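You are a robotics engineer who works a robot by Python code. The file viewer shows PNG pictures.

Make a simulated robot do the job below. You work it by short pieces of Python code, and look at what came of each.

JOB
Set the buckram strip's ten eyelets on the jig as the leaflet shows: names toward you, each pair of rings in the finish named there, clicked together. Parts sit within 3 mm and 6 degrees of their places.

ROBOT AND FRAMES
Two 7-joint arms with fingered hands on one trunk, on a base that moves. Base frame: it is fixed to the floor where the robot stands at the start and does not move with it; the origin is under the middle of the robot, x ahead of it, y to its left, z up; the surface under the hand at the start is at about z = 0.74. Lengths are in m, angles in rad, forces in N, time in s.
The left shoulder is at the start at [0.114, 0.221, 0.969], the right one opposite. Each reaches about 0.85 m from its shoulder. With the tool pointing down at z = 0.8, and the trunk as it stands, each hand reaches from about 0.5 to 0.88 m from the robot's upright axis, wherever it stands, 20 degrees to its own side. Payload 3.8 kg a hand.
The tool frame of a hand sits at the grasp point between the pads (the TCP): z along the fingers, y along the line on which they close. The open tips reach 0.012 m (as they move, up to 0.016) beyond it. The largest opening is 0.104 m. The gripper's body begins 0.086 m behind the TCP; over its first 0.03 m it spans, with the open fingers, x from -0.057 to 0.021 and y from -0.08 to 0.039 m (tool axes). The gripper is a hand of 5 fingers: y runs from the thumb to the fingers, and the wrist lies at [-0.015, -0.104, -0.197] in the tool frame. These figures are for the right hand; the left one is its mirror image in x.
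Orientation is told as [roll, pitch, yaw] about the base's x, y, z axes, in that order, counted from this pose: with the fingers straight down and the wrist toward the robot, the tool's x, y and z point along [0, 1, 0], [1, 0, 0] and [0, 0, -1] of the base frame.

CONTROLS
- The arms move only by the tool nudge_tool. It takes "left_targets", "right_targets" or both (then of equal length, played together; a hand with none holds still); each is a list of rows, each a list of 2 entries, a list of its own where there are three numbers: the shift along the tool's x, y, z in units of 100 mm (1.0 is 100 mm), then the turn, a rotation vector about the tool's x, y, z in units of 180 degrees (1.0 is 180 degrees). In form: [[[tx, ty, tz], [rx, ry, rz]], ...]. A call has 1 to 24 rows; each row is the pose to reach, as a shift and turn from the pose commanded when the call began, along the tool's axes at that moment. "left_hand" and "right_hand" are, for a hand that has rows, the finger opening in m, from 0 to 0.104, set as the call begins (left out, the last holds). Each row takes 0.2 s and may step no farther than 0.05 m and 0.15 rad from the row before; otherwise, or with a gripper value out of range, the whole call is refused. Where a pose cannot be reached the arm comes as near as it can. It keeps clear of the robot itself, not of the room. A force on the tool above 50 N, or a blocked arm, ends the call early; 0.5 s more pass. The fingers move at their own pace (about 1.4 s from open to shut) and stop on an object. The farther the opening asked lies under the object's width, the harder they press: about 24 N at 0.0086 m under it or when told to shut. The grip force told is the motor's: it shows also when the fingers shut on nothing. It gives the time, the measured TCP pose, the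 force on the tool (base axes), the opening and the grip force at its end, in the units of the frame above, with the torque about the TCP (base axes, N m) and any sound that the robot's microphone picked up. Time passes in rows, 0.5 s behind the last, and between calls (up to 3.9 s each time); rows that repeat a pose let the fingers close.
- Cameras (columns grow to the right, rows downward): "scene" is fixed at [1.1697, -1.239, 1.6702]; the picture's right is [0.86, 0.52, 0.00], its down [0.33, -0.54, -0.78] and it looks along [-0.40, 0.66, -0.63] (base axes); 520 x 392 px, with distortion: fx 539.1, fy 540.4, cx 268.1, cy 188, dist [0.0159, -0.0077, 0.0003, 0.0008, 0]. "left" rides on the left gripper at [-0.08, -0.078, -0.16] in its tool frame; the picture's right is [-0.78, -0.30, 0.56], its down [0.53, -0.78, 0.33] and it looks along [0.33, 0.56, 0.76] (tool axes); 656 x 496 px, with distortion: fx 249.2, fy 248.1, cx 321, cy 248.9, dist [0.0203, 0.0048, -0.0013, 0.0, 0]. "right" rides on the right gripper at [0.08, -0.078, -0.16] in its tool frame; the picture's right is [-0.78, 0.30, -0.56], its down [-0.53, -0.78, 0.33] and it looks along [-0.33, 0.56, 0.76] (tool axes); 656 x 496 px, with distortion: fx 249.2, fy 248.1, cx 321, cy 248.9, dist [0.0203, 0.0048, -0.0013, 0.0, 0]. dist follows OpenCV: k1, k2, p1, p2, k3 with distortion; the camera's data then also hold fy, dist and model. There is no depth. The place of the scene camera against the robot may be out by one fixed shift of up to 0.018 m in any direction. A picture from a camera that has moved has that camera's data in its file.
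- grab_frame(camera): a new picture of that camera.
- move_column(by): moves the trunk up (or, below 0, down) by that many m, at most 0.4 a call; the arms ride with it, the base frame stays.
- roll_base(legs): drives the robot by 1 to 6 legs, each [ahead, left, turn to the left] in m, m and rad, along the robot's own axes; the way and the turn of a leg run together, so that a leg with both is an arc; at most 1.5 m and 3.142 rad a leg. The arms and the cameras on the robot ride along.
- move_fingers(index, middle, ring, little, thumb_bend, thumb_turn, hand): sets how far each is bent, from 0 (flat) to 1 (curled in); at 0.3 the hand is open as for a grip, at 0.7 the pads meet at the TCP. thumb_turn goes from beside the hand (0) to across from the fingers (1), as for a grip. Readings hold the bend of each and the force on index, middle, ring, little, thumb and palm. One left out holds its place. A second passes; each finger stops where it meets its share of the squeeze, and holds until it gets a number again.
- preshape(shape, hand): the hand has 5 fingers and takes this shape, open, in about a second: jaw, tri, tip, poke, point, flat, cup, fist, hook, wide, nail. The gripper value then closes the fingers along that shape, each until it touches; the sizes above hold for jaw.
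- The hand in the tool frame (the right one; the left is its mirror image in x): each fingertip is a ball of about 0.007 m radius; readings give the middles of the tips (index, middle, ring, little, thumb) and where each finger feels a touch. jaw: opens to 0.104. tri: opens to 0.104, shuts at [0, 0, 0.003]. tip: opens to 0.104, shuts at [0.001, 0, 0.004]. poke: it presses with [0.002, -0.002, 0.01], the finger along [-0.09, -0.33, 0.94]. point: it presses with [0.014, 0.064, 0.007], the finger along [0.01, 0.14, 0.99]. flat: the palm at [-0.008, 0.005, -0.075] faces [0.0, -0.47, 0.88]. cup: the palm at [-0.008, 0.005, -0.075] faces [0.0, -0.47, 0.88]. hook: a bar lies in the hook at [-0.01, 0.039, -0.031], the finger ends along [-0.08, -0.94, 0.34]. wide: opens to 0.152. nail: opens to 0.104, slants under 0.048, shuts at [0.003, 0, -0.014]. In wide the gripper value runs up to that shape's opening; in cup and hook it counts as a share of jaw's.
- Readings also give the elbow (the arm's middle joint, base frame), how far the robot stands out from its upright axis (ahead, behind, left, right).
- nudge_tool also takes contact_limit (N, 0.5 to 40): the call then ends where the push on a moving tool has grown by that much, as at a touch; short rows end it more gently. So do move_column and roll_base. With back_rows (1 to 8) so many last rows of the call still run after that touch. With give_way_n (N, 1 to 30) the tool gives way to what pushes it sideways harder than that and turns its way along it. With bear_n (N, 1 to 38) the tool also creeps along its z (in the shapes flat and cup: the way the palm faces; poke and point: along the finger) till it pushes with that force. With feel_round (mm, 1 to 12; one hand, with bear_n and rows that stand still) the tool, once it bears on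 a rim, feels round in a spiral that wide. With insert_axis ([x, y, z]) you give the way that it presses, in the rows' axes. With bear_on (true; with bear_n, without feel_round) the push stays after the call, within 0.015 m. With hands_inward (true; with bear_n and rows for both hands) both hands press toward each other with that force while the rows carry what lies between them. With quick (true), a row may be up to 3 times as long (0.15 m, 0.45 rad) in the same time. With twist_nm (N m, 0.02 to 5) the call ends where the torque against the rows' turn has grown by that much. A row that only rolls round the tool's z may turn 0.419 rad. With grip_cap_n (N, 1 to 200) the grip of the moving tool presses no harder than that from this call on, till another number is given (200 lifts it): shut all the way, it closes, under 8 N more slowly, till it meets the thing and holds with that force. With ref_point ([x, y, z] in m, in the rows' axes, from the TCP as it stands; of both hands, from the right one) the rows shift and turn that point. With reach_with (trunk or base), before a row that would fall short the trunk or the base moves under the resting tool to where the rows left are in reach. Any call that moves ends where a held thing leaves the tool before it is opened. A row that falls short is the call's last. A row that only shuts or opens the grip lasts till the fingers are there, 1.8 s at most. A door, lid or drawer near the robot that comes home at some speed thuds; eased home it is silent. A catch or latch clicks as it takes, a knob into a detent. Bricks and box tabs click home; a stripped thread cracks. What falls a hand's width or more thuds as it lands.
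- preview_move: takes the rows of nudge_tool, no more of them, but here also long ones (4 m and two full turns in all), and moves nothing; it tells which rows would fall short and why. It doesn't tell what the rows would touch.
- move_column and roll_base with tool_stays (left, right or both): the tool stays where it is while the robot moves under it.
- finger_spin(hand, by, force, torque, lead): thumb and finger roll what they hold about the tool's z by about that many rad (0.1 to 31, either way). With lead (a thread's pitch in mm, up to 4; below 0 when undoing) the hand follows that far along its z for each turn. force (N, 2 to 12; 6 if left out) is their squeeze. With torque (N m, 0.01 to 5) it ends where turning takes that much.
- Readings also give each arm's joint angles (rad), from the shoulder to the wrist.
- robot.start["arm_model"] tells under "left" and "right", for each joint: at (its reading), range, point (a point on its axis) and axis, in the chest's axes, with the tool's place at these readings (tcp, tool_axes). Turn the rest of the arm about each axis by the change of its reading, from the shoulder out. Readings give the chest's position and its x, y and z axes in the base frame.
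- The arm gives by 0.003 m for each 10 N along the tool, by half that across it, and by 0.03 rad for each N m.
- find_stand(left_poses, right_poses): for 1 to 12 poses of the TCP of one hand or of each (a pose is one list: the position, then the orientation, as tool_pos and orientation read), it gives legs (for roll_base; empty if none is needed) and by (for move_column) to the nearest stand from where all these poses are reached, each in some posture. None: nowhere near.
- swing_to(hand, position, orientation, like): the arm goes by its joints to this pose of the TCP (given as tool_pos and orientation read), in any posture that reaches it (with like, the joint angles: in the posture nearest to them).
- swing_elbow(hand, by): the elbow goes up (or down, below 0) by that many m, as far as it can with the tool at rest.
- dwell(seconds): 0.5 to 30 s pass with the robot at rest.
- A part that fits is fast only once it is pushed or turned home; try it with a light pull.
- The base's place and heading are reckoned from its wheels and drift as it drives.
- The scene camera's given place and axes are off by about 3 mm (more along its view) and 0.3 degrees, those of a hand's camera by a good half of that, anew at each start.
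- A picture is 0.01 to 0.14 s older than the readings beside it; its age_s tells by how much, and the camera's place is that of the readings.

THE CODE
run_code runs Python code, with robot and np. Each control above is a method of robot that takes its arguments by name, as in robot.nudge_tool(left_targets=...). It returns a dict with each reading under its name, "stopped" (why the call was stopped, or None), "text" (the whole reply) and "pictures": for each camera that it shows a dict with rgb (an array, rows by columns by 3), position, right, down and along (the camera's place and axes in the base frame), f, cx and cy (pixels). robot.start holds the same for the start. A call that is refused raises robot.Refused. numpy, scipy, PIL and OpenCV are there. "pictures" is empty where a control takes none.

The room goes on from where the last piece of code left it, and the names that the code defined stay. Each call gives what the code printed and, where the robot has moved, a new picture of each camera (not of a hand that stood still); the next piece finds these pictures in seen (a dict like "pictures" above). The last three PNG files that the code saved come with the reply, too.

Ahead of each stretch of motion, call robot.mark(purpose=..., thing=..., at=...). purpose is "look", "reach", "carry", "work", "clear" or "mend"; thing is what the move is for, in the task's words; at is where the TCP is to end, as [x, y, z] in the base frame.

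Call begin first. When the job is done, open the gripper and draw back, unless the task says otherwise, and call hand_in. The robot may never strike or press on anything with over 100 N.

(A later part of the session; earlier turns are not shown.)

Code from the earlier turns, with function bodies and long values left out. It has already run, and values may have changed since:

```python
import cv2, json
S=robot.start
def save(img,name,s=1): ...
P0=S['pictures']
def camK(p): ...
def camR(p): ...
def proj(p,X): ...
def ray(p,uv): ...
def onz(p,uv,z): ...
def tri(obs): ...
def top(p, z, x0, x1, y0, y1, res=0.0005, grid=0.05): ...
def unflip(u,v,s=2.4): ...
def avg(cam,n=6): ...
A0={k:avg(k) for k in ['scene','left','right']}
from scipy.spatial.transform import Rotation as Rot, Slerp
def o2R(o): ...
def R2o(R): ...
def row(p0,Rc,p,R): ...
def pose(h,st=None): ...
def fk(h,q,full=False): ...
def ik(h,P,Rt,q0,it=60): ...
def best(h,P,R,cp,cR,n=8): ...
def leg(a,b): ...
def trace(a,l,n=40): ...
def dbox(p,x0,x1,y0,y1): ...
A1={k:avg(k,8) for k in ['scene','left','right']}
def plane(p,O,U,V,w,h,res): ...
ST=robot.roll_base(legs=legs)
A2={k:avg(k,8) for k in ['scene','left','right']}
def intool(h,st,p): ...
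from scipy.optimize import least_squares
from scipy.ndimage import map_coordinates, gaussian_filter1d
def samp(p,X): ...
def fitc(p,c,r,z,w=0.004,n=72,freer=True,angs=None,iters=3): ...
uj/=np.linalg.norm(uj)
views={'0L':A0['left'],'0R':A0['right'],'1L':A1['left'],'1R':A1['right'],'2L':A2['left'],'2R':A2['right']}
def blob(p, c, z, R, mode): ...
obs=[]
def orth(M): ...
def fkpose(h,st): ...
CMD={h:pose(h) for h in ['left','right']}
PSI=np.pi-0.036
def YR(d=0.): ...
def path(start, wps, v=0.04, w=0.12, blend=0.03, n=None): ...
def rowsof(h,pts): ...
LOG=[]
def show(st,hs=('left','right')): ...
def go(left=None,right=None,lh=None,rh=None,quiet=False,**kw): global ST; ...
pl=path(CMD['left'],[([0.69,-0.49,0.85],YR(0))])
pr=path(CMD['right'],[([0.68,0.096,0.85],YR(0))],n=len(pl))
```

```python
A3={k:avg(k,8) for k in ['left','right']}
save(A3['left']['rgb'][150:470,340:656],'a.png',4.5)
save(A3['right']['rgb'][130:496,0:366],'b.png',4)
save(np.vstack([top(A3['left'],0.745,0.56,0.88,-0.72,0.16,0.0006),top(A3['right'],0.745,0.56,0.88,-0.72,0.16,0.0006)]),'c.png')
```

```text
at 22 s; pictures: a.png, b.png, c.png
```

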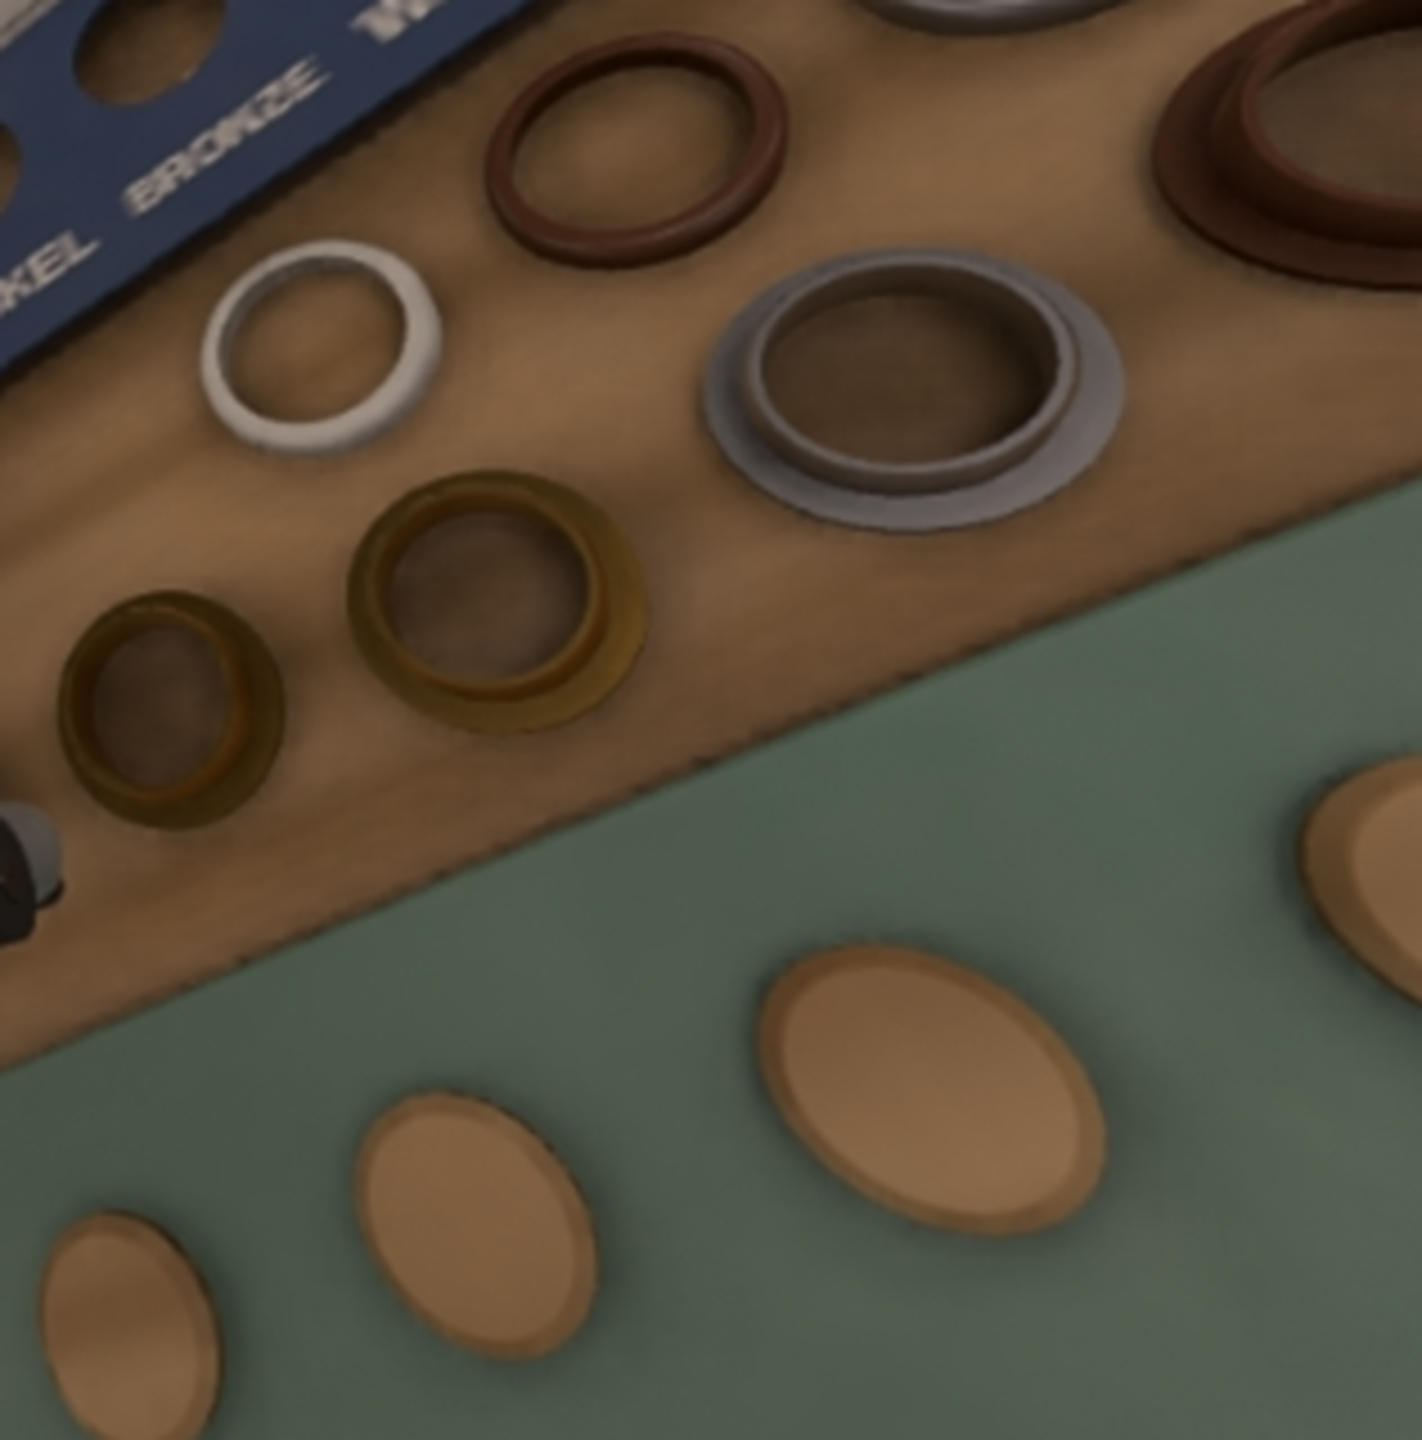

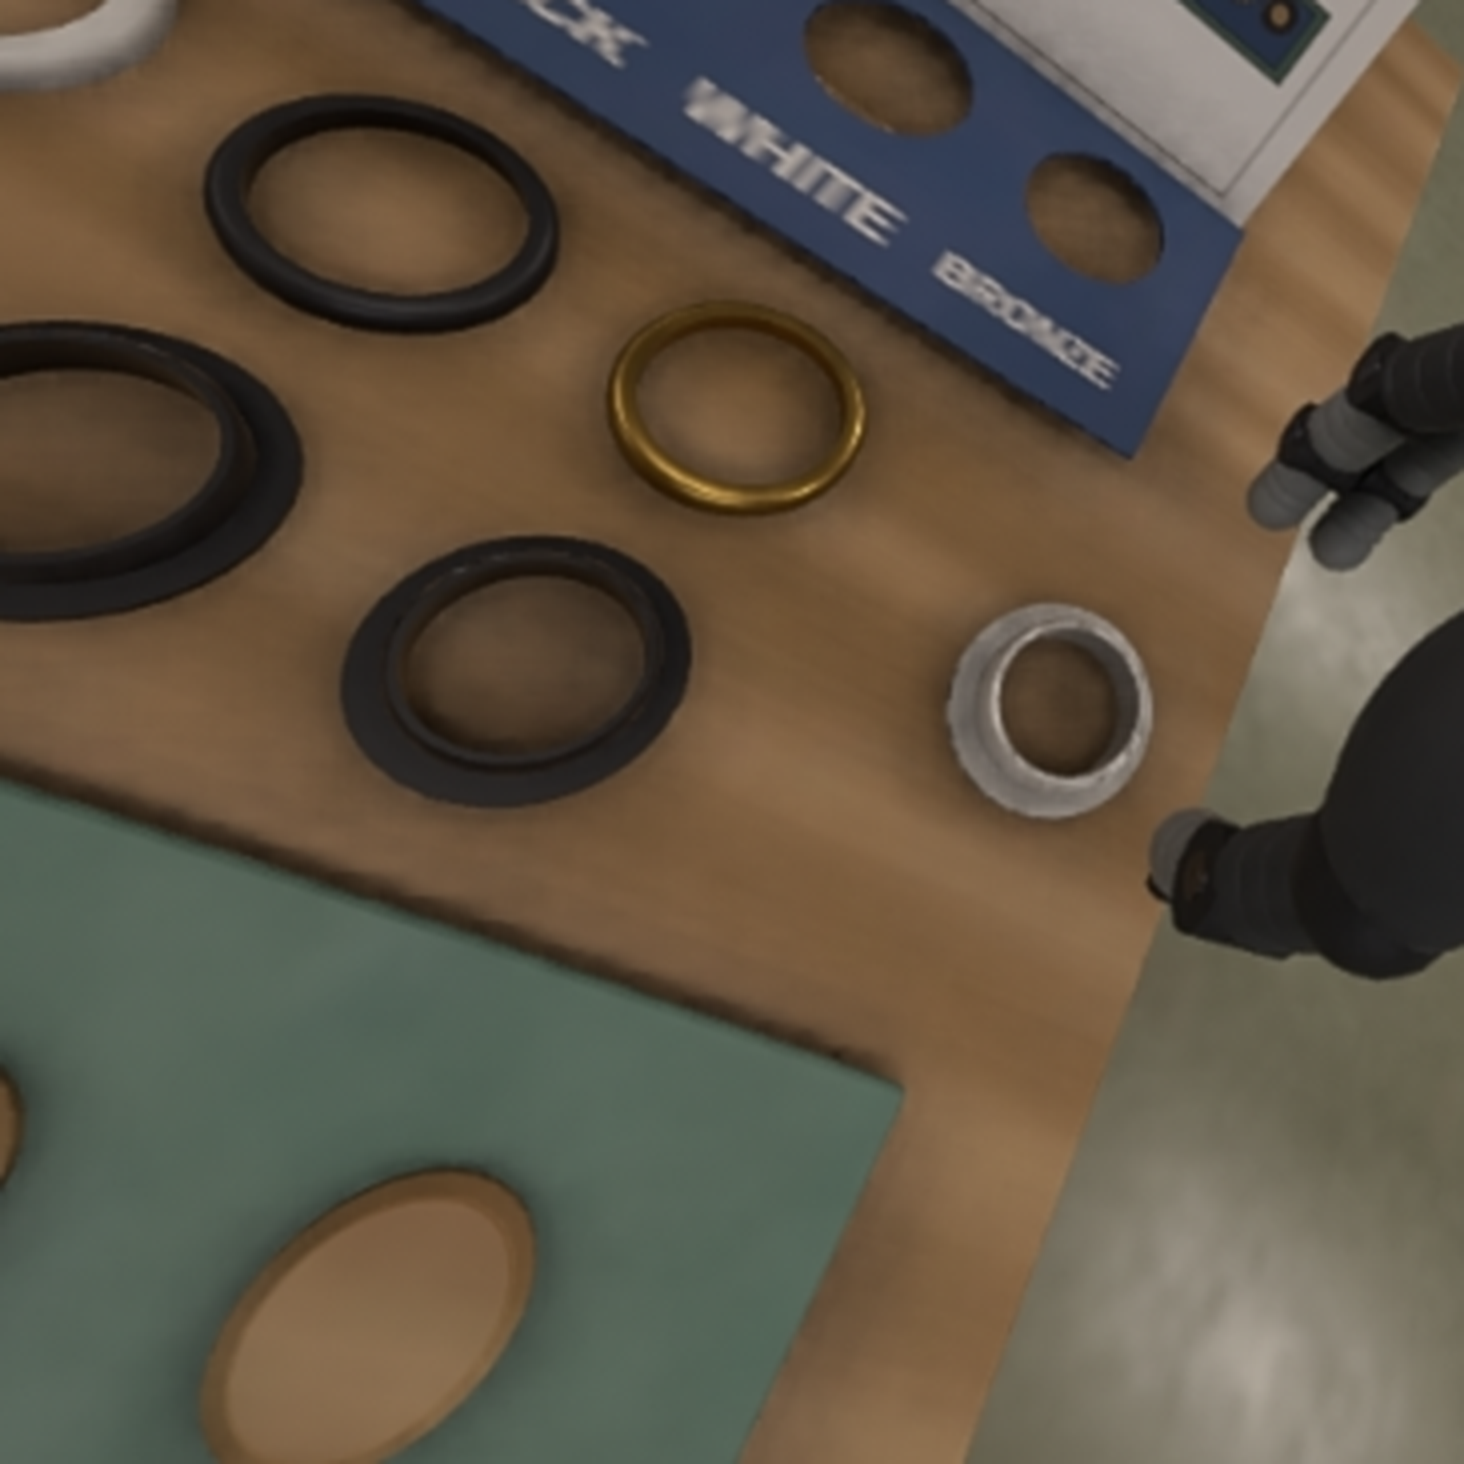

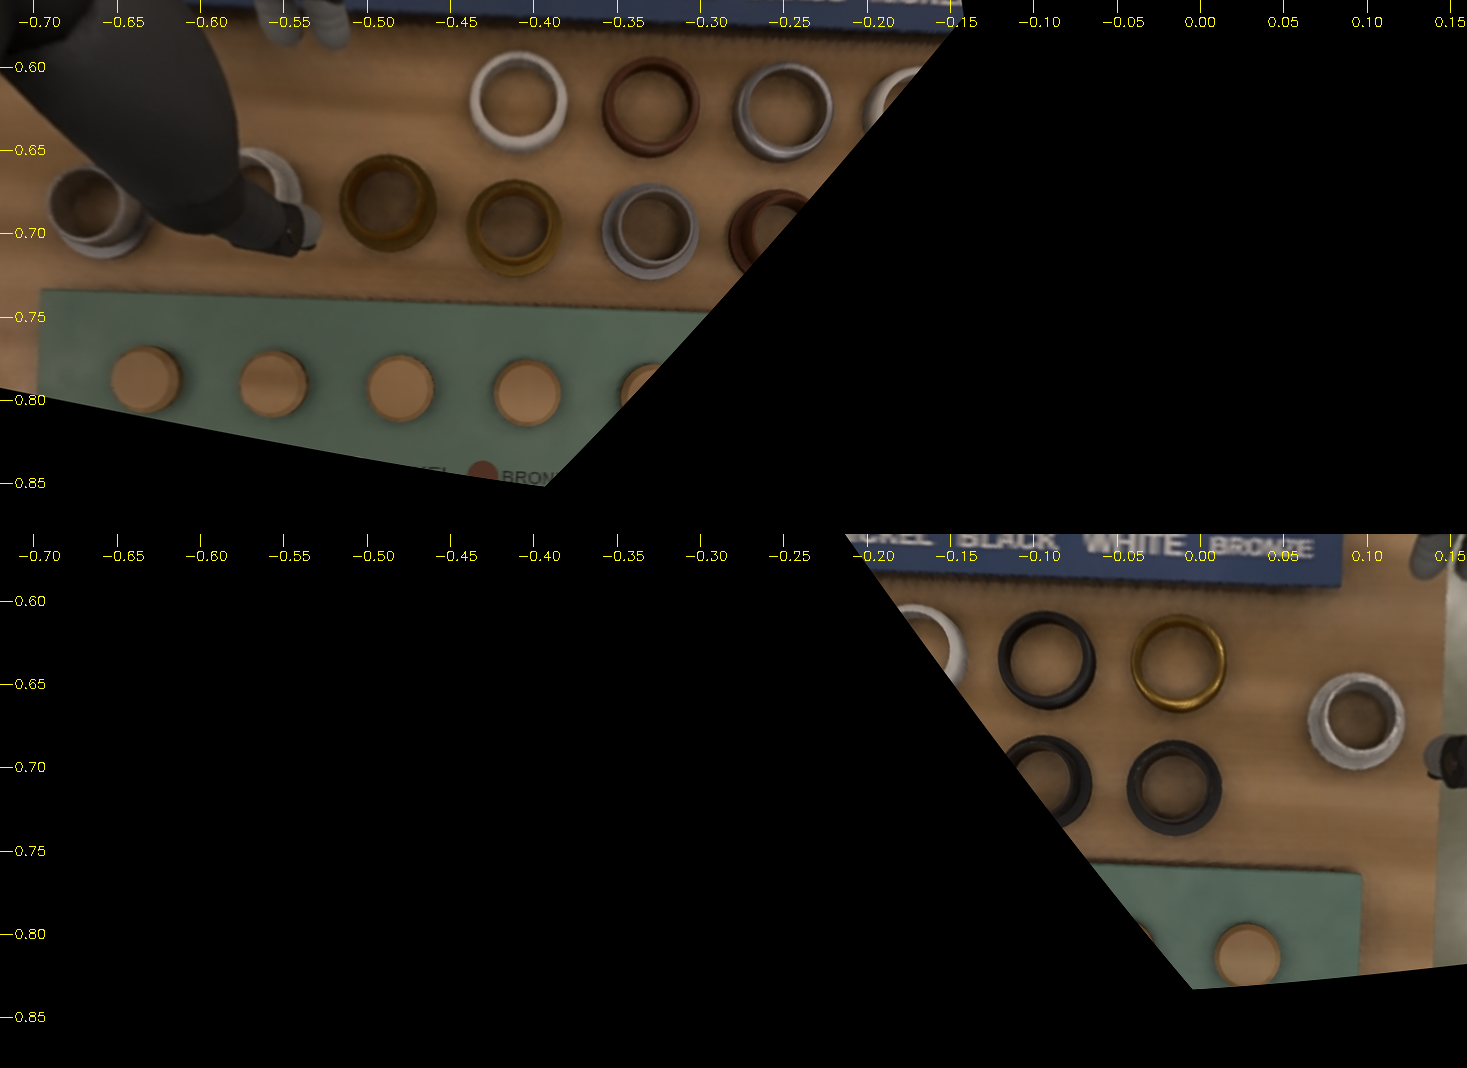

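```python
views.update({'3L':A3['left'],'3R':A3['right']})
BAR=dict(N1=(0.685,-0.660),W1=(0.677,-0.568),Br1=(0.682,-0.488),Br2=(0.697,-0.412),N2=(0.699,-0.330),Bz1=(0.702,-0.253),Bz2=(0.705,-0.174),K1=(0.709,-0.094),K2=(0.712,-0.015),W2=(0.672,0.094))
CAP=dict(cK1=(0.335,-0.635),cBr1=(0.34,-0.53),cN1=(0.427,-0.652),cBz1=(0.607,-0.65),cW1=(0.620,-0.409),cBz2=(0.624,-0.330),cN2=(0.627,-0.251),cW2=(0.631,-0.172),cK2=(0.635,-0.092),cBr2=(0.637,-0.013))
def search(p,c,r,z,R=0.009,step=0.001,n=48):
    g=np.arange(-R,R+1e-9,step);C=np.stack(np.meshgrid(g,g,indexing='ij'),-1).reshape(-1,2)+np.array(c[:2])
    a=np.linspace(0,2*np.pi,n,endpoint=False);d=np.c_[np.cos(a),np.sin(a)]
    def S_(rr):
        X=np.concatenate([C[:,None]+d[None]*rr,np.full((len(C),n,1),z)],-1);v,ok=samp(p,X);return np.sqrt(np.maximum(v,0)+4),ok
    a1,o1=S_(r-0.0012);a2,o2=S_(r+0.0012)
    sc_=(np.minimum(np.linalg.norm(a1-a2,axis=2),2.5)*o1*o2).mean(1)
    return C[sc_.argmax()]
obs=[]
def addobs(nm,p,key,c,r,z,tol,qmin=0.6):
    uv=proj(p,np.r_[c[:2],z])
    if not(5<uv[0]<650 and 5<uv[1]<490):return ''
    f=fitc(p,search(p,c,r,z),r,z,0.0022)
    if f and f[2]>qmin and abs(f[1]-r)<tol:
        obs.append((nm,key,proj(p,np.r_[f[0],z]),f[1],z));return ' %s(%.1f %.1f r%.1f)'%(key,*(f[0]*1e3),f[1]*1e3)
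    return ''
for nm,p in views.items():
    s='';off=np.array([-0.005,0.004]) if nm[0] in '01' else np.zeros(2)
    for i in range(10):
        s+=addobs(nm,p,'d%d'%i,np.array([0.833,-0.651])+uj[:2]*0.0727*i+off,0.0086,0.752,0.001,0.7)
        s+=addobs(nm,p,'h%d'%i,np.array([0.497,-0.615])+uj[:2]*0.0727*i+off,0.024,0.755,0.001)
        s+=addobs(nm,p,'s%d'%i,np.array([0.786,-0.625])+uj[:2]*0.0727*i+off,0.019,0.755,0.001)
    for k,c in BAR.items(): s+=addobs(nm,p,k,np.array(c)+off,0.029,0.743,0.001)
    for k,c in CAP.items(): s+=addobs(nm,p,k,np.array(c)+off,0.029,0.743,0.001)
    print(nm,s)
```

```text
0L  s2(781.6 -475.4 r19.3) s3(785.0 -403.1 r19.2) h4(501.7 -319.6 r24.1) s4(788.3 -330.8 r19.1) h5(504.7 -247.0 r24.1) s5(791.7 -257.8 r19.0) d6(842.3 -211.3 r7.8) h6(507.7 -174.1 r24.1) s6(795.4 -185.1 r18.6) h7(510.9 -101.3 r24.2) d8(849.5 -65.4 r8.5) h8(514.0 -28.3 r24.2) h9(517.1 45.1 r24.4) Br2(683.4 -407.7 r29.6) Bz1(690.5 -249.3 r29.2) Bz2(693.7 -169.7 r29.0) K1(697.3 -90.4 r29.0) K2(700.9 -10.8 r29.1) W2(662.8 100.9 r29.4) cW1(611.2 -407.6 r28.7) cBz2(610.9 -324.5 r28.6) cN2(618.7 -248.0 r28.1) cW2(621.8 -167.6 r28.8) cK2(623.7 -87.9 r29.3)
0R  h1(490.9 -535.2 r24.0) d2(827.1 -499.5 r7.8) h2(493.8 -463.1 r24.1) h3(496.7 -390.3 r24.0) s3(782.6 -400.9 r18.5) d4(832.4 -354.6 r8.4) h4(499.5 -318.1 r24.0) s4(785.4 -329.5 r19.0) h5(502.3 -245.7 r24.0) s5(787.9 -256.1 r18.6) d6(838.3 -210.2 r7.9) h6(505.1 -173.2 r24.0) s6(790.7 -184.3 r18.8) h7(508.1 -100.8 r24.0) s7(793.6 -111.6 r19.2) d8(843.9 -65.5 r8.2) s8(796.2 -39.5 r19.0) s9(799.1 32.9 r19.2) W1(663.4 -564.4 r28.9) Br1(665.9 -482.9 r29.2) Br2(680.6 -407.0 r29.3) N2(684.7 -326.4 r28.8) Bz1(686.9 -249.7 r29.0) Bz2(690.1 -170.8 r29.2) K1(693.5 -91.7 r29.3) K2(696.6 -12.7 r29.5) cK1(328.9 -629.0 r28.2) cN1(422.1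 -646.0 r28.2) cW1(608.9 -405.7 r28.6) cBz2(609.7 -325.8 r29.3) cW2(618.4 -166.2 r28.4) cK2(621.3 -87.8 r29.0)
1L  h1(492.8 -536.4 r23.6) s1(782.7 -549.5 r18.2) d4(837.3 -355.0 r8.4) s4(792.5 -330.4 r18.6) h5(505.1 -245.0 r23.4) h6(507.5 -171.7 r24.2) h7(510.9 -98.6 r23.9) h8(514.1 -25.9 r24.2) s8(798.0 -36.1 r19.0) h9(516.9 47.0 r24.2) Bz2(695.5 -164.8 r28.4) K1(698.7 -85.8 r28.4) K2(701.8 -5.6 r28.1) W2(663.1 103.3 r29.5) cBz2(613.6 -321.2 r29.1) cW2(621.7 -166.6 r29.1) cK2(624.7 -83.0 r28.9)
1R  h4(501.1 -312.3 r24.1) h5(504.2 -239.6 r24.0) s5(789.8 -251.6 r19.0) h6(507.4 -167.5 r23.8) s6(792.3 -179.3 r19.2) h7(510.1 -94.1 r23.8) h8(513.1 -21.7 r23.9) h9(516.3 50.8 r24.2) Bz2(692.8 -161.2 r29.4) K1(696.2 -81.9 r29.4) cBz2(611.4 -315.9 r29.4) cW2(620.8 -161.7 r28.7) cK2(622.0 -79.2 r29.4) cBr2(626.9 -1.6 r28.0)
2L  d0(832.6 -652.0 r8.1) h2(501.0 -471.2 r24.0) d3(840.1 -434.2 r8.2) h3(503.4 -399.0 r23.7) s3(791.2 -407.3 r18.2) d4(842.7 -360.7 r9.0) s4(794.4 -334.6 r18.4) d5(845.4 -287.8 r8.6) h5(509.2 -253.0 r24.0) d6(848.0 -215.2 r8.6) h6(512.0 -180.0 r24.2) d7(850.5 -142.4 r8.5) h7(514.6 -106.5 r23.7) s7(801.6 -117.0 r18.9) d8(853.0 -69.7 r8.9) h8(517.2 -34.1 r24.2) s8(803.9 -43.6 r18.9) d9(855.6 2.9 r8.6) h9(520.2 38.8 r24.5) s9(806.5 28.9 r19.0) Br2(693.8 -414.6 r29.0) N2(696.1 -332.5 r29.6) Bz1(699.5 -255.0 r29.0) Bz2(702.4 -175.6 r29.0) K1(705.2 -95.9 r28.9) K2(708.1 -16.4 r29.0) W2(667.0 94.5 r29.4) cW1(615.8 -413.6 r29.1) cBz2(622.0 -332.0 r29.1) cN2(621.5 -252.8 r28.8) cW2(625.1 -172.4 r29.1) cK2(631.2 -94.0 r29.1)
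2R  h3(508.3 -395.6 r24.1) h4(511.2 -323.0 r24.0) h5(513.9 -250.7 r24.0) h6(516.0 -178.6 r24.0) s6(801.6 -187.5 r18.1) d7(852.2 -141.4 r8.4) h7(518.2 -106.4 r23.7) s7(803.2 -116.3 r18.9) d8(854.7 -69.3 r8.8) h8(520.5 -33.5 r23.9) d9(857.5 3.0 r8.6) h9(523.7 38.5 r24.1) s9(808.5 29.0 r18.7) Bz1(702.3 -252.0 r29.1) Bz2(705.0 -173.0 r29.0) K1(707.9 -94.1 r28.7) K2(710.6 -14.9 r28.7) W2(670.0 95.0 r29.4) cBz2(625.3 -327.3 r28.8) cN2(629.0 -248.2 r28.3) cW2(628.2 -171.3 r28.8) cK2(634.1 -91.7 r28.9)
3L  s0(786.7 -624.7 r19.2) s1(789.6 -551.1 r19.2) h2(502.6 -467.9 r24.4) s2(791.9 -476.6 r18.3) h3(505.3 -394.2 r24.3) s3(794.7 -404.2 r19.3) h4(508.3 -320.6 r24.3) h5(511.0 -247.1 r24.4) N1(685.3 -661.4 r29.1) Br1(681.2 -488.0 r29.5) Br2(696.4 -411.7 r29.4) N2(697.9 -329.4 r29.2) cW1(618.5 -409.1 r29.2) cBz2(621.7 -328.5 r29.3) cN2(624.2 -247.9 r28.4)
3R  h6(516.5 -180.8 r24.2) h7(519.1 -107.9 r24.3) h8(521.9 -35.1 r24.1) h9(524.3 38.1 r24.2) s9(811.2 27.5 r19.1) K2(711.9 -15.9 r28.9) W2(671.4 94.2 r29.3) cK2(634.9 -92.9 r29.7) cBr2(634.9 -14.0 r28.4)
at 22 s; pictures: none, as the robot has not moved
```

```python
def adj(p,mount=np.zeros(6),noise=np.zeros(6),base=np.zeros(3)):
    q=dict(p);Rw=camR(p).T
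    pos=p['position']+Rw@mount[:3]+noise[:3];Rw=Rot.from_rotvec(noise[3:]).as_matrix()@Rw@Rot.from_rotvec(mount[3:]).as_matrix()
    Rz=Rot.from_rotvec([0,0,base[2]]).as_matrix();c=np.array([0.65,-0.3,0])
    q['position']=Rz@(pos-c)+c+[base[0],base[1],0];Rw=orth(Rz@Rw)
    q['right'],q['down'],q['along']=Rw.T;return q
RK=list(BAR)+list(CAP);VK=list(views)
def unpack(x):
    D={};i=0
    for k,n in [('mL',6),('mR',6),('b0',3),('b1',3),('jig',8),('strip',4),('z',2)]+[('v'+v,6) for v in VK]+[(k,2) for k in RK]:
        D[k]=x[i:i+n];i+=n
    return D
def feat(D,key):
    j=D['jig'];u=np.array([np.sin(j[2]),np.cos(j[2])]);n=np.array([u[1],-u[0]])
    if key in BAR:return np.r_[D[key],D['z'][0]]
    if key in CAP:return np.r_[D[key],D['z'][1]]
    i=int(key[1])
    if key[0]=='s':return np.r_[j[:2]+u*j[3]*i,j[4]]
    if key[0]=='d':return np.r_[j[:2]+u*(j[3]*i+j[6])+n*j[5],j[7]]
    s=D['strip'];return np.r_[s[:2]+np.array([np.sin(s[2]),np.cos(s[2])])*j[3]*i,s[3]]
def cam_of(D,v): return adj(views[v],D['m'+v[-1]],D['v'+v],D['b'+v[0]] if v[0] in '01' else np.zeros(3))
def resid(x):
    D=unpack(x);r=[]
    for v in VK:
        o=[a for a in obs if a[0]==v];X=np.array([feat(D,a[1]) for a in o]);sg=np.array([{'d':.15,'h':.15,'s':.25,'c':.7}.get(a[1][0],.4) for a in o])
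        r.append(((proj(cam_of(D,v),X)-np.array([a[2] for a in o]))/sg[:,None]).ravel())
        r.append(D['v'+v]/np.r_[[.001]*3,[.002]*3])
    for m in('mL','mR'):r.append(D[m]/np.r_[[.0012]*3,[.002]*3])
    for k in RK:r.append((D[k]-np.array({**BAR,**CAP}[k]))/0.02)
    return np.concatenate(r)
x0=np.r_[np.zeros(18),0.786,-0.625,0.037,0.0727,0.755,0.047,-0.027,0.752,0.497,-0.615,0.037,0.755,0.743,0.743,np.zeros(6*len(VK)),np.concatenate([{**BAR,**CAP}[k] for k in RK])]
sol=least_squares(resid,x0,loss='soft_l1',x_scale=0.001);D=unpack(sol.x)
for k in D:print(k,(D[k]*1e3).round(1))
print(np.sqrt(np.mean(sol.fun**2)))
```

```text
mL [ 0.7  1.1  0.6 -0.   2.4 -0.3]
mR [ 1.1 -0.9 -0.4 -0.8 -1.3 -0.3]
b0 [14.6 -3.6  4. ]
b1 [ 13.7 -13.8   6. ]
jig [ 786.7 -620.3   36.    72.   759.    49.2  -23.8  755.4]
strip [ 503.3 -610.5   36.2  759.2]
z [743.7 746.2]
v0L [-0.1  0.5 -0.4 -2.7 -0.5  0.5]
v0R [ 0.1 -0.5  0.5  0.2 -0.2 -0.6]
v1L [-0.4  0.6  0.1  1.   0.2 -0.8]
v1R [ 0.4 -0.6 -0.2  0.5  0.8  0.3]
v2L [ 0.3  0.2 -1.   0.1 -0.6 -0.6]
v2R [ 0.4  0.   0.4 -1.5 -0.8 -0.2]
v3L [-0.6 -0.2  0.3 -0.6  0.3  0.5]
v3R [-0.2  0.   0.1  0.1 -0.2  0.7]
N1 [ 686.2 -659.6]
W1 [ 679.6 -568.7]
Br1 [ 682.1 -487.5]
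Br2 [ 697.  -411.8]
N2 [ 698.8 -330.1]
Bz1 [ 702.6 -253.5]
Bz2 [ 705.5 -174.3]
K1 [708.4 -95.1]
K2 [711.3 -15.9]
W2 [670.9  94.2]
cK1 [ 345.2 -633.1]
cBr1 [ 340. -530.]
cN1 [ 438.1 -649.5]
cBz1 [ 607. -650.]
cW1 [ 622.  -409.5]
cBz2 [ 624.4 -329.2]
cN2 [ 627.3 -250.6]
cW2 [ 631.2 -171.6]
cK2 [634.7 -92.5]
cBr2 [636.1 -13.5]
0.6430646593372472
at 22 s; pictures: none, as the robot has not moved
```

```python
CV={v:cam_of(D,v) for v in VK}
def tomo(items,rs,zs,n=60):
    a=np.linspace(0,2*np.pi,n,endpoint=False);d=np.c_[np.cos(a),np.sin(a)];acc=np.zeros((len(zs),len(rs)))
    for p,c in items:
        for iz,z in enumerate(zs):
            X=np.concatenate([c[:2]+d[:,None]*rs[None,:,None],np.full((n,len(rs),1),z)],-1);v,ok=samp(p,X)
            g=np.linalg.norm(np.gradient(np.sqrt(np.maximum(v,0)+4),axis=1),axis=2)*ok
            acc[iz]+=np.sqrt(g).mean(0)
    return acc
rs=np.arange(0.012,0.033,0.0002);zs=np.arange(0.768,0.736,-0.0002);ims=[]
for sel in [lambda k:k in BAR,lambda k:k in CAP,lambda k:k[0]=='s']:
    it=[(CV[o[0]],feat(D,o[1])) for o in obs if sel(o[1]) and o[0] in('3L','3R','0R','1R','2L')]
    a=tomo(it,rs,zs);a=(a-a.min())/(a.max()-a.min())
    im=cv2.applyColorMap(cv2.resize((a*255).astype(np.uint8),None,fx=5,fy=5,interpolation=cv2.INTER_CUBIC),cv2.COLORMAP_JET)[...,::-1].copy()
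    for z in np.arange(0.738,0.768,0.002):cv2.putText(im,'-%.0f'%(z*1e3),(0,int((0.768-z)/0.0002*5)+6),0,0.4,(255,255,255))
    for r in np.arange(0.014,0.033,0.002):cv2.putText(im,'|%.0f'%(r*1e3),(int((r-0.012)/0.0002*5),12),0,0.4,(255,255,255))
    ims.append(im)
save(np.hstack(ims),'a.png')
save(A3['left']['rgb'][190:280,485:600],'b.png',11)
```

```text
at 22 s; pictures: a.png, b.png
```

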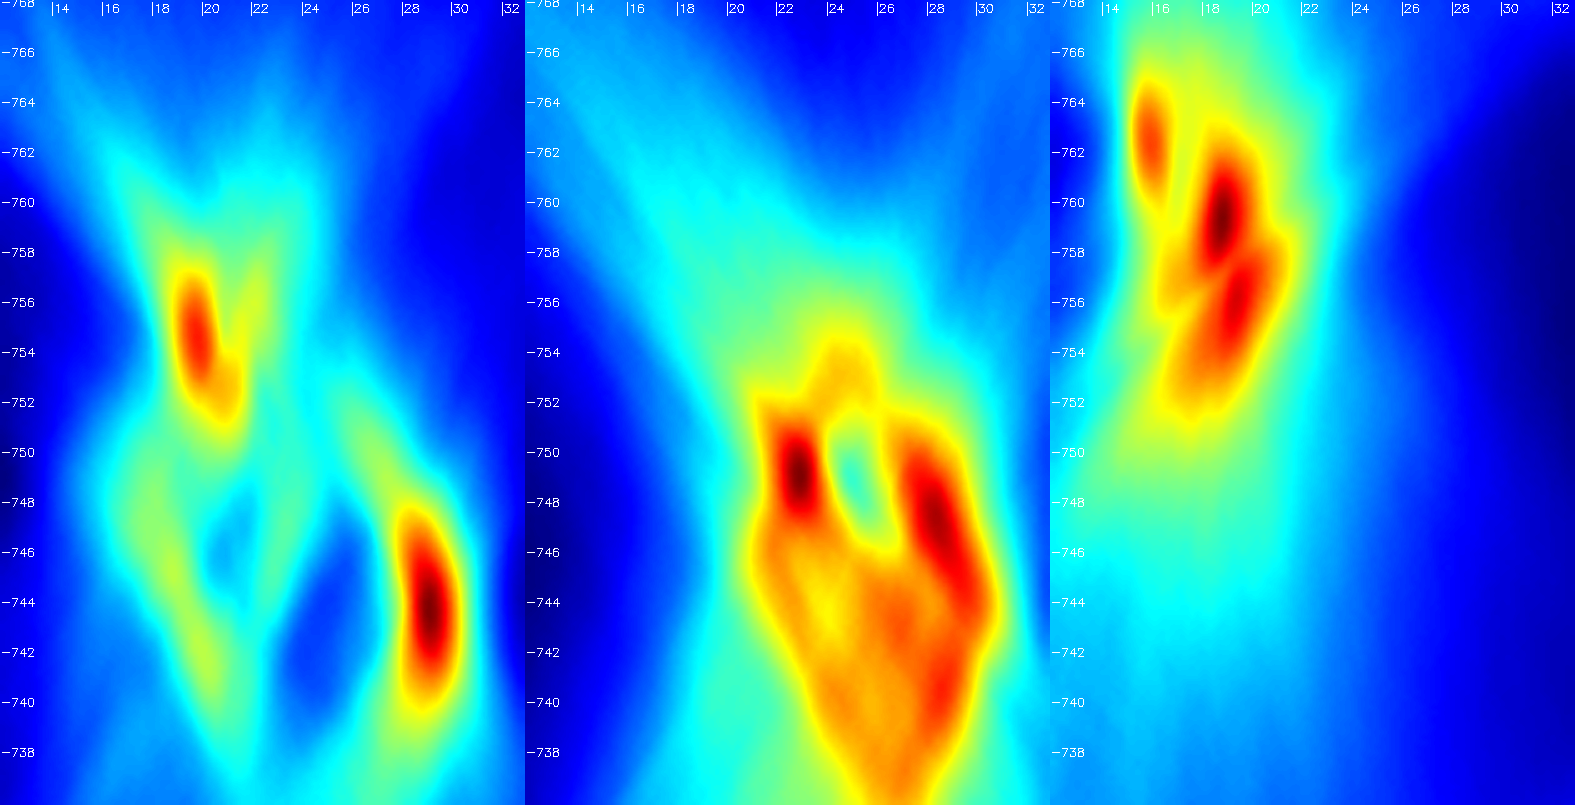

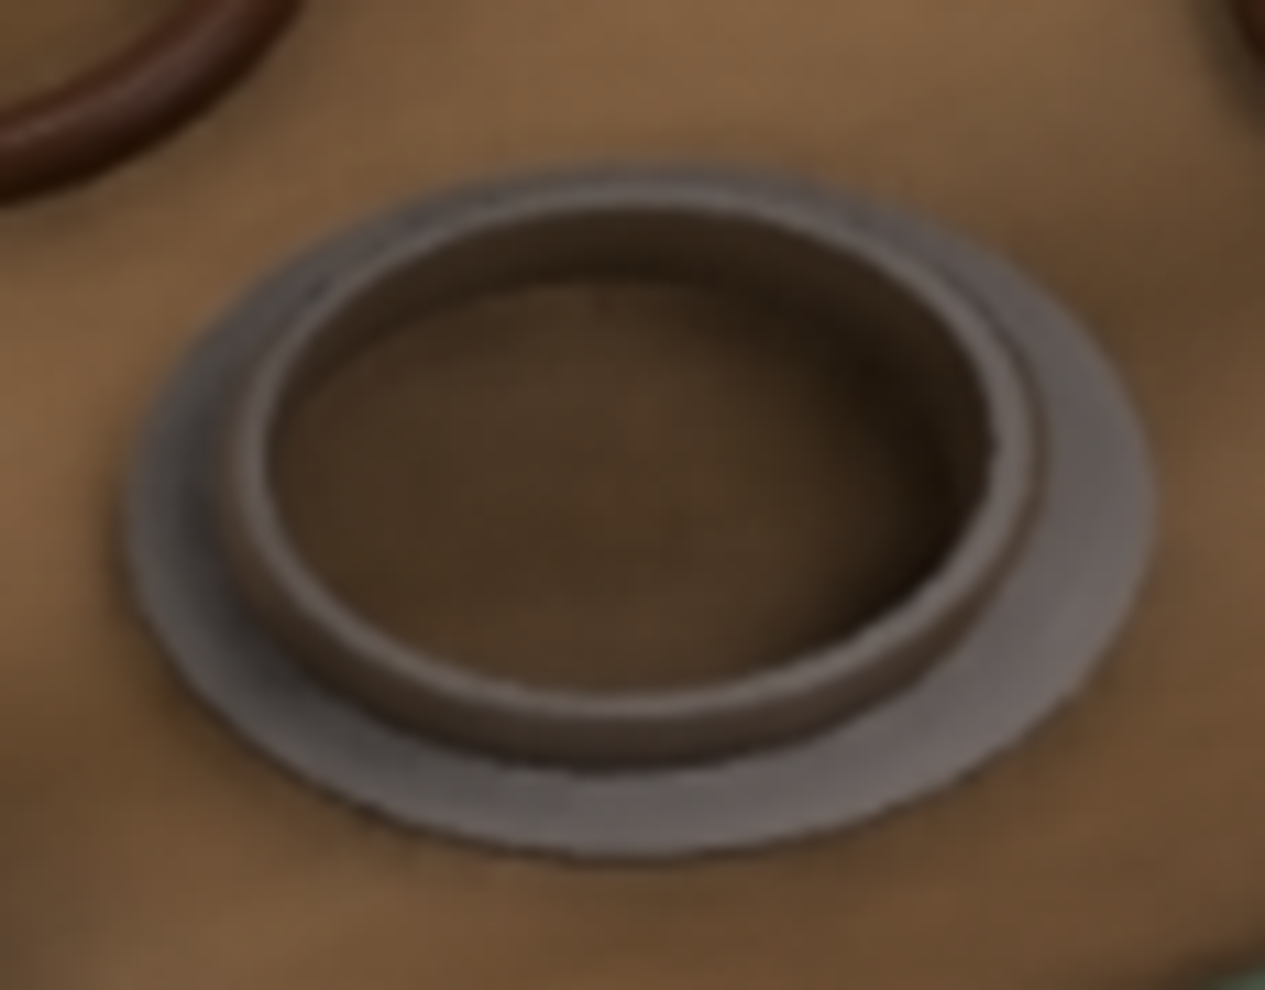

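```python
MN={'right':(np.array([0.0801,-0.0775,-0.1605]),Rot.from_rotvec([-0.675,0.6715,2.5075]).as_matrix()),
    'left':(np.array([-0.0801,-0.0775,-0.1605]),Rot.from_rotvec([-0.675,-0.6715,-2.5075]).as_matrix())}
MC={'left':D['mL'].copy(),'right':D['mR'].copy()}
def mount(h):
    t,Rm=MN[h];return t+Rm@MC[h][:3],Rm@Rot.from_rotvec(MC[h][3:]).as_matrix()
def camat(h,p,P=np.zeros(3),R=np.eye(3)):
    t,Rm=mount(h);q=dict(p);q['position']=P+R@t;q['right'],q['down'],q['along']=(R@Rm).T;return q
def toolof(h,q):
    t,Rm=mount(h);R=orth(camR(q).T@Rm.T);return q['position']-R@t,R
def crop(p,c,half=55,s=7):
    u0,v0=int(c[0])-half,int(c[1])-half
    M=np.array([[s,0,-u0*s],[0,s,-v0*s]],float)
    im=cv2.warpAffine(p['rgb'],M,(2*half*s,2*half*s),flags=cv2.INTER_CUBIC)
    im=(255*(im/255.)**0.7).astype(np.uint8)
    return im,(lambda uv:(np.asarray(uv)-[u0,v0])*s)
def dots(im,uv,col):
    for a in uv:
        if np.all(np.abs(a)<5000): cv2.circle(im,(int(round(a[0])),int(round(a[1]))),1,col,-1)
def ballpts(q,c,r=0.007):
    d=c-q['position'];d/=np.linalg.norm(d);e=np.cross(d,[1,0,0]);e/=np.linalg.norm(e);f=np.cross(d,e)
    a=np.linspace(0,2*np.pi,24,endpoint=False);return c+r*(np.cos(a)[:,None]*e+np.sin(a)[:,None]*f)
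ims=[]
for h in['left','right']:
    q=camat(h,A3[h]);im,f=crop(q,proj(q,np.zeros(3)),70,5)
    sx=1 if h=='right' else -1
    for c in [[0.0088*sx,0.0363,0.0038],[-0.0088*sx,0.0363,0.0038],[0,-0.0365,0.003]]: dots(im,f(proj(q,ballpts(q,np.array(c)))),(255,0,0))
    ims.append(im)
    P,R=toolof(h,CV['3'+h[0].upper()]);print(h,((P-CMD[h][0])*1e3).round(1),Rot.from_matrix(R@CMD[h][1].T).as_rotvec().round(4))
save(np.hstack(ims),'a.png')
```

```text
left [-0.4  1.6  0.7] [-0.0016  0.0021 -0.0021]
right [-1.1  1.  -0.6] [-0.0031 -0.001   0.0012]
at 22 s; pictures: a.png
```

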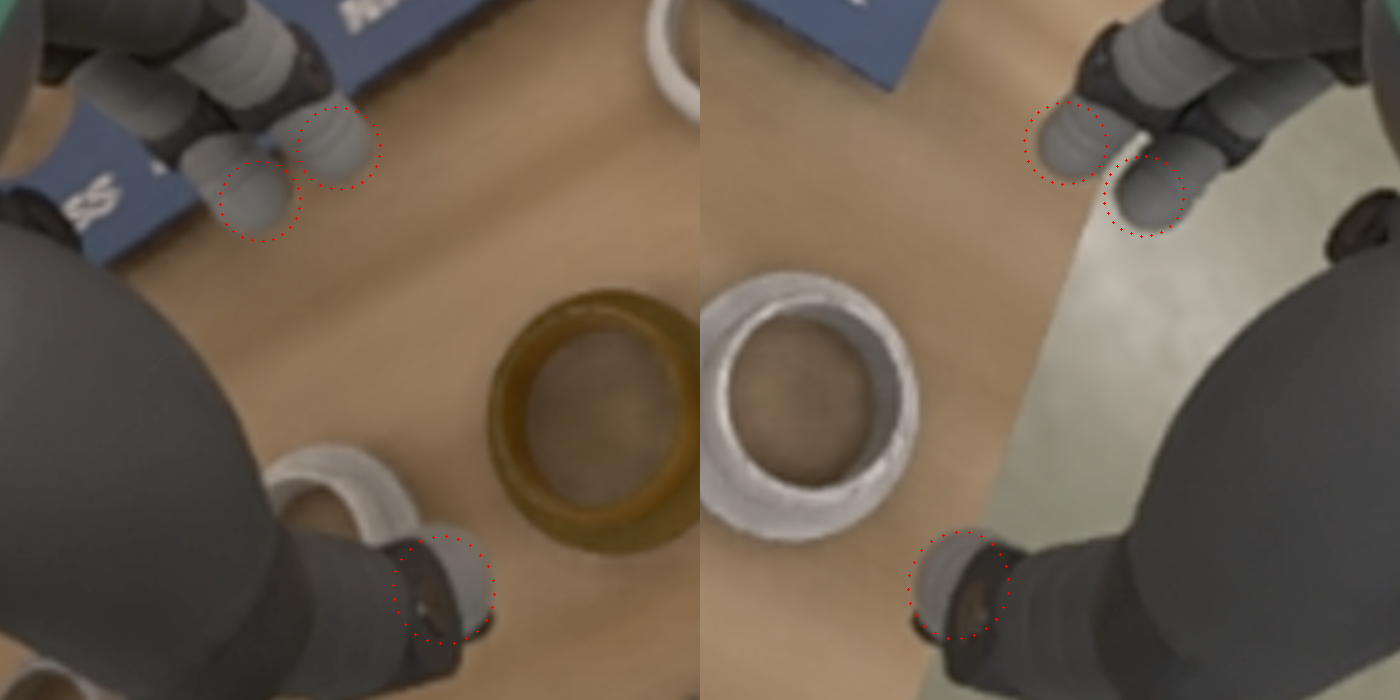

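```python
POS={k:D[k].copy() for k in RK}
STUD=[feat(D,'s%d'%i) for i in range(10)]
ZT=0.741;ZJ=0.7554
for h in['left','right']: CMD[h]=toolof(h,CV['3'+h[0].upper()])
tg=np.r_[POS['Br1'],0.7565]
robot.mark(purpose='reach',thing='brass barrel ring',at=list(tg))
go(left=path(CMD['left'],[(tg+[0,0,0.03],YR()),(tg,YR())],v=0.03,blend=0.015))
go(left=[CMD['left']],lh=0.03,grip_cap_n=10)
print(ST['left_fingertips'])
def look(h,n=5): return avg(h,n)
def circ(c,r,R=np.eye(3),n=72):
    a=np.linspace(0,2*np.pi,n,endpoint=False);return np.array(c)+(np.c_[np.cos(a),np.sin(a),0*a]*r)@R.T
p=look('left');q=camat('left',p,*CMD['left']);im,f=crop(q,proj(q,tg),70,7)
dots(im,f(proj(q,circ(np.r_[POS['Br1'],0.7437],0.029))),(255,0,0));dots(im,f(proj(q,circ(np.r_[POS['Br1'],0.7545],0.020))),(0,255,0))
save(im,'a.png')
```

```text
left pos [0.6806, -0.4882, 0.7563] ori [0.003, -0.002, 3.105] F [-0.2, 1.0, -0.4] T [-0.01, 0.03, 0.0] gap 0.0572 grip 0.1 [0.0, 0.0, 0.1, 0.1, 0.0, 0.0] elb [1.0042, -0.7345, 1.0418]
t 23.8 stopped None {"left joints allow a turn about the tool's z of": [2.269, -2.443]}
left pos [0.6804, -0.4883, 0.7563] ori [0.001, -0.002, 3.107] F [0.9, -0.6, 0.1] T [0.03, 0.02, -0.01] gap 0.0387 grip 10.1 [5.2, 3.7, 0.1, 0.0, 8.3, 0.1] elb [1.0042, -0.7345, 1.0418]
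t 25.1 stopped None {'left_mean force': [-0.25, 0.25, -0.09], 'left_touch': [[-0.0065, 0.0224, 0.0041], [0.0078, 0.0217, 0.0043], None, None, [0.0009, -0.0224, 0.0028]], 'right_mean force': [0.2, -0.09, 0.02], "left joints allow a turn about the tool's z of": [2.269, -2.443]}
[[-0.0091, 0.0259, 0.0036], [0.0079, 0.0271, 0.0043], [0.0234, -0.0072, -0.0616], [0.036, -0.0084, -0.0669], [0.0001, -0.0267, 0.0023]]
at 25 s; pictures: scene, left, a.png
```

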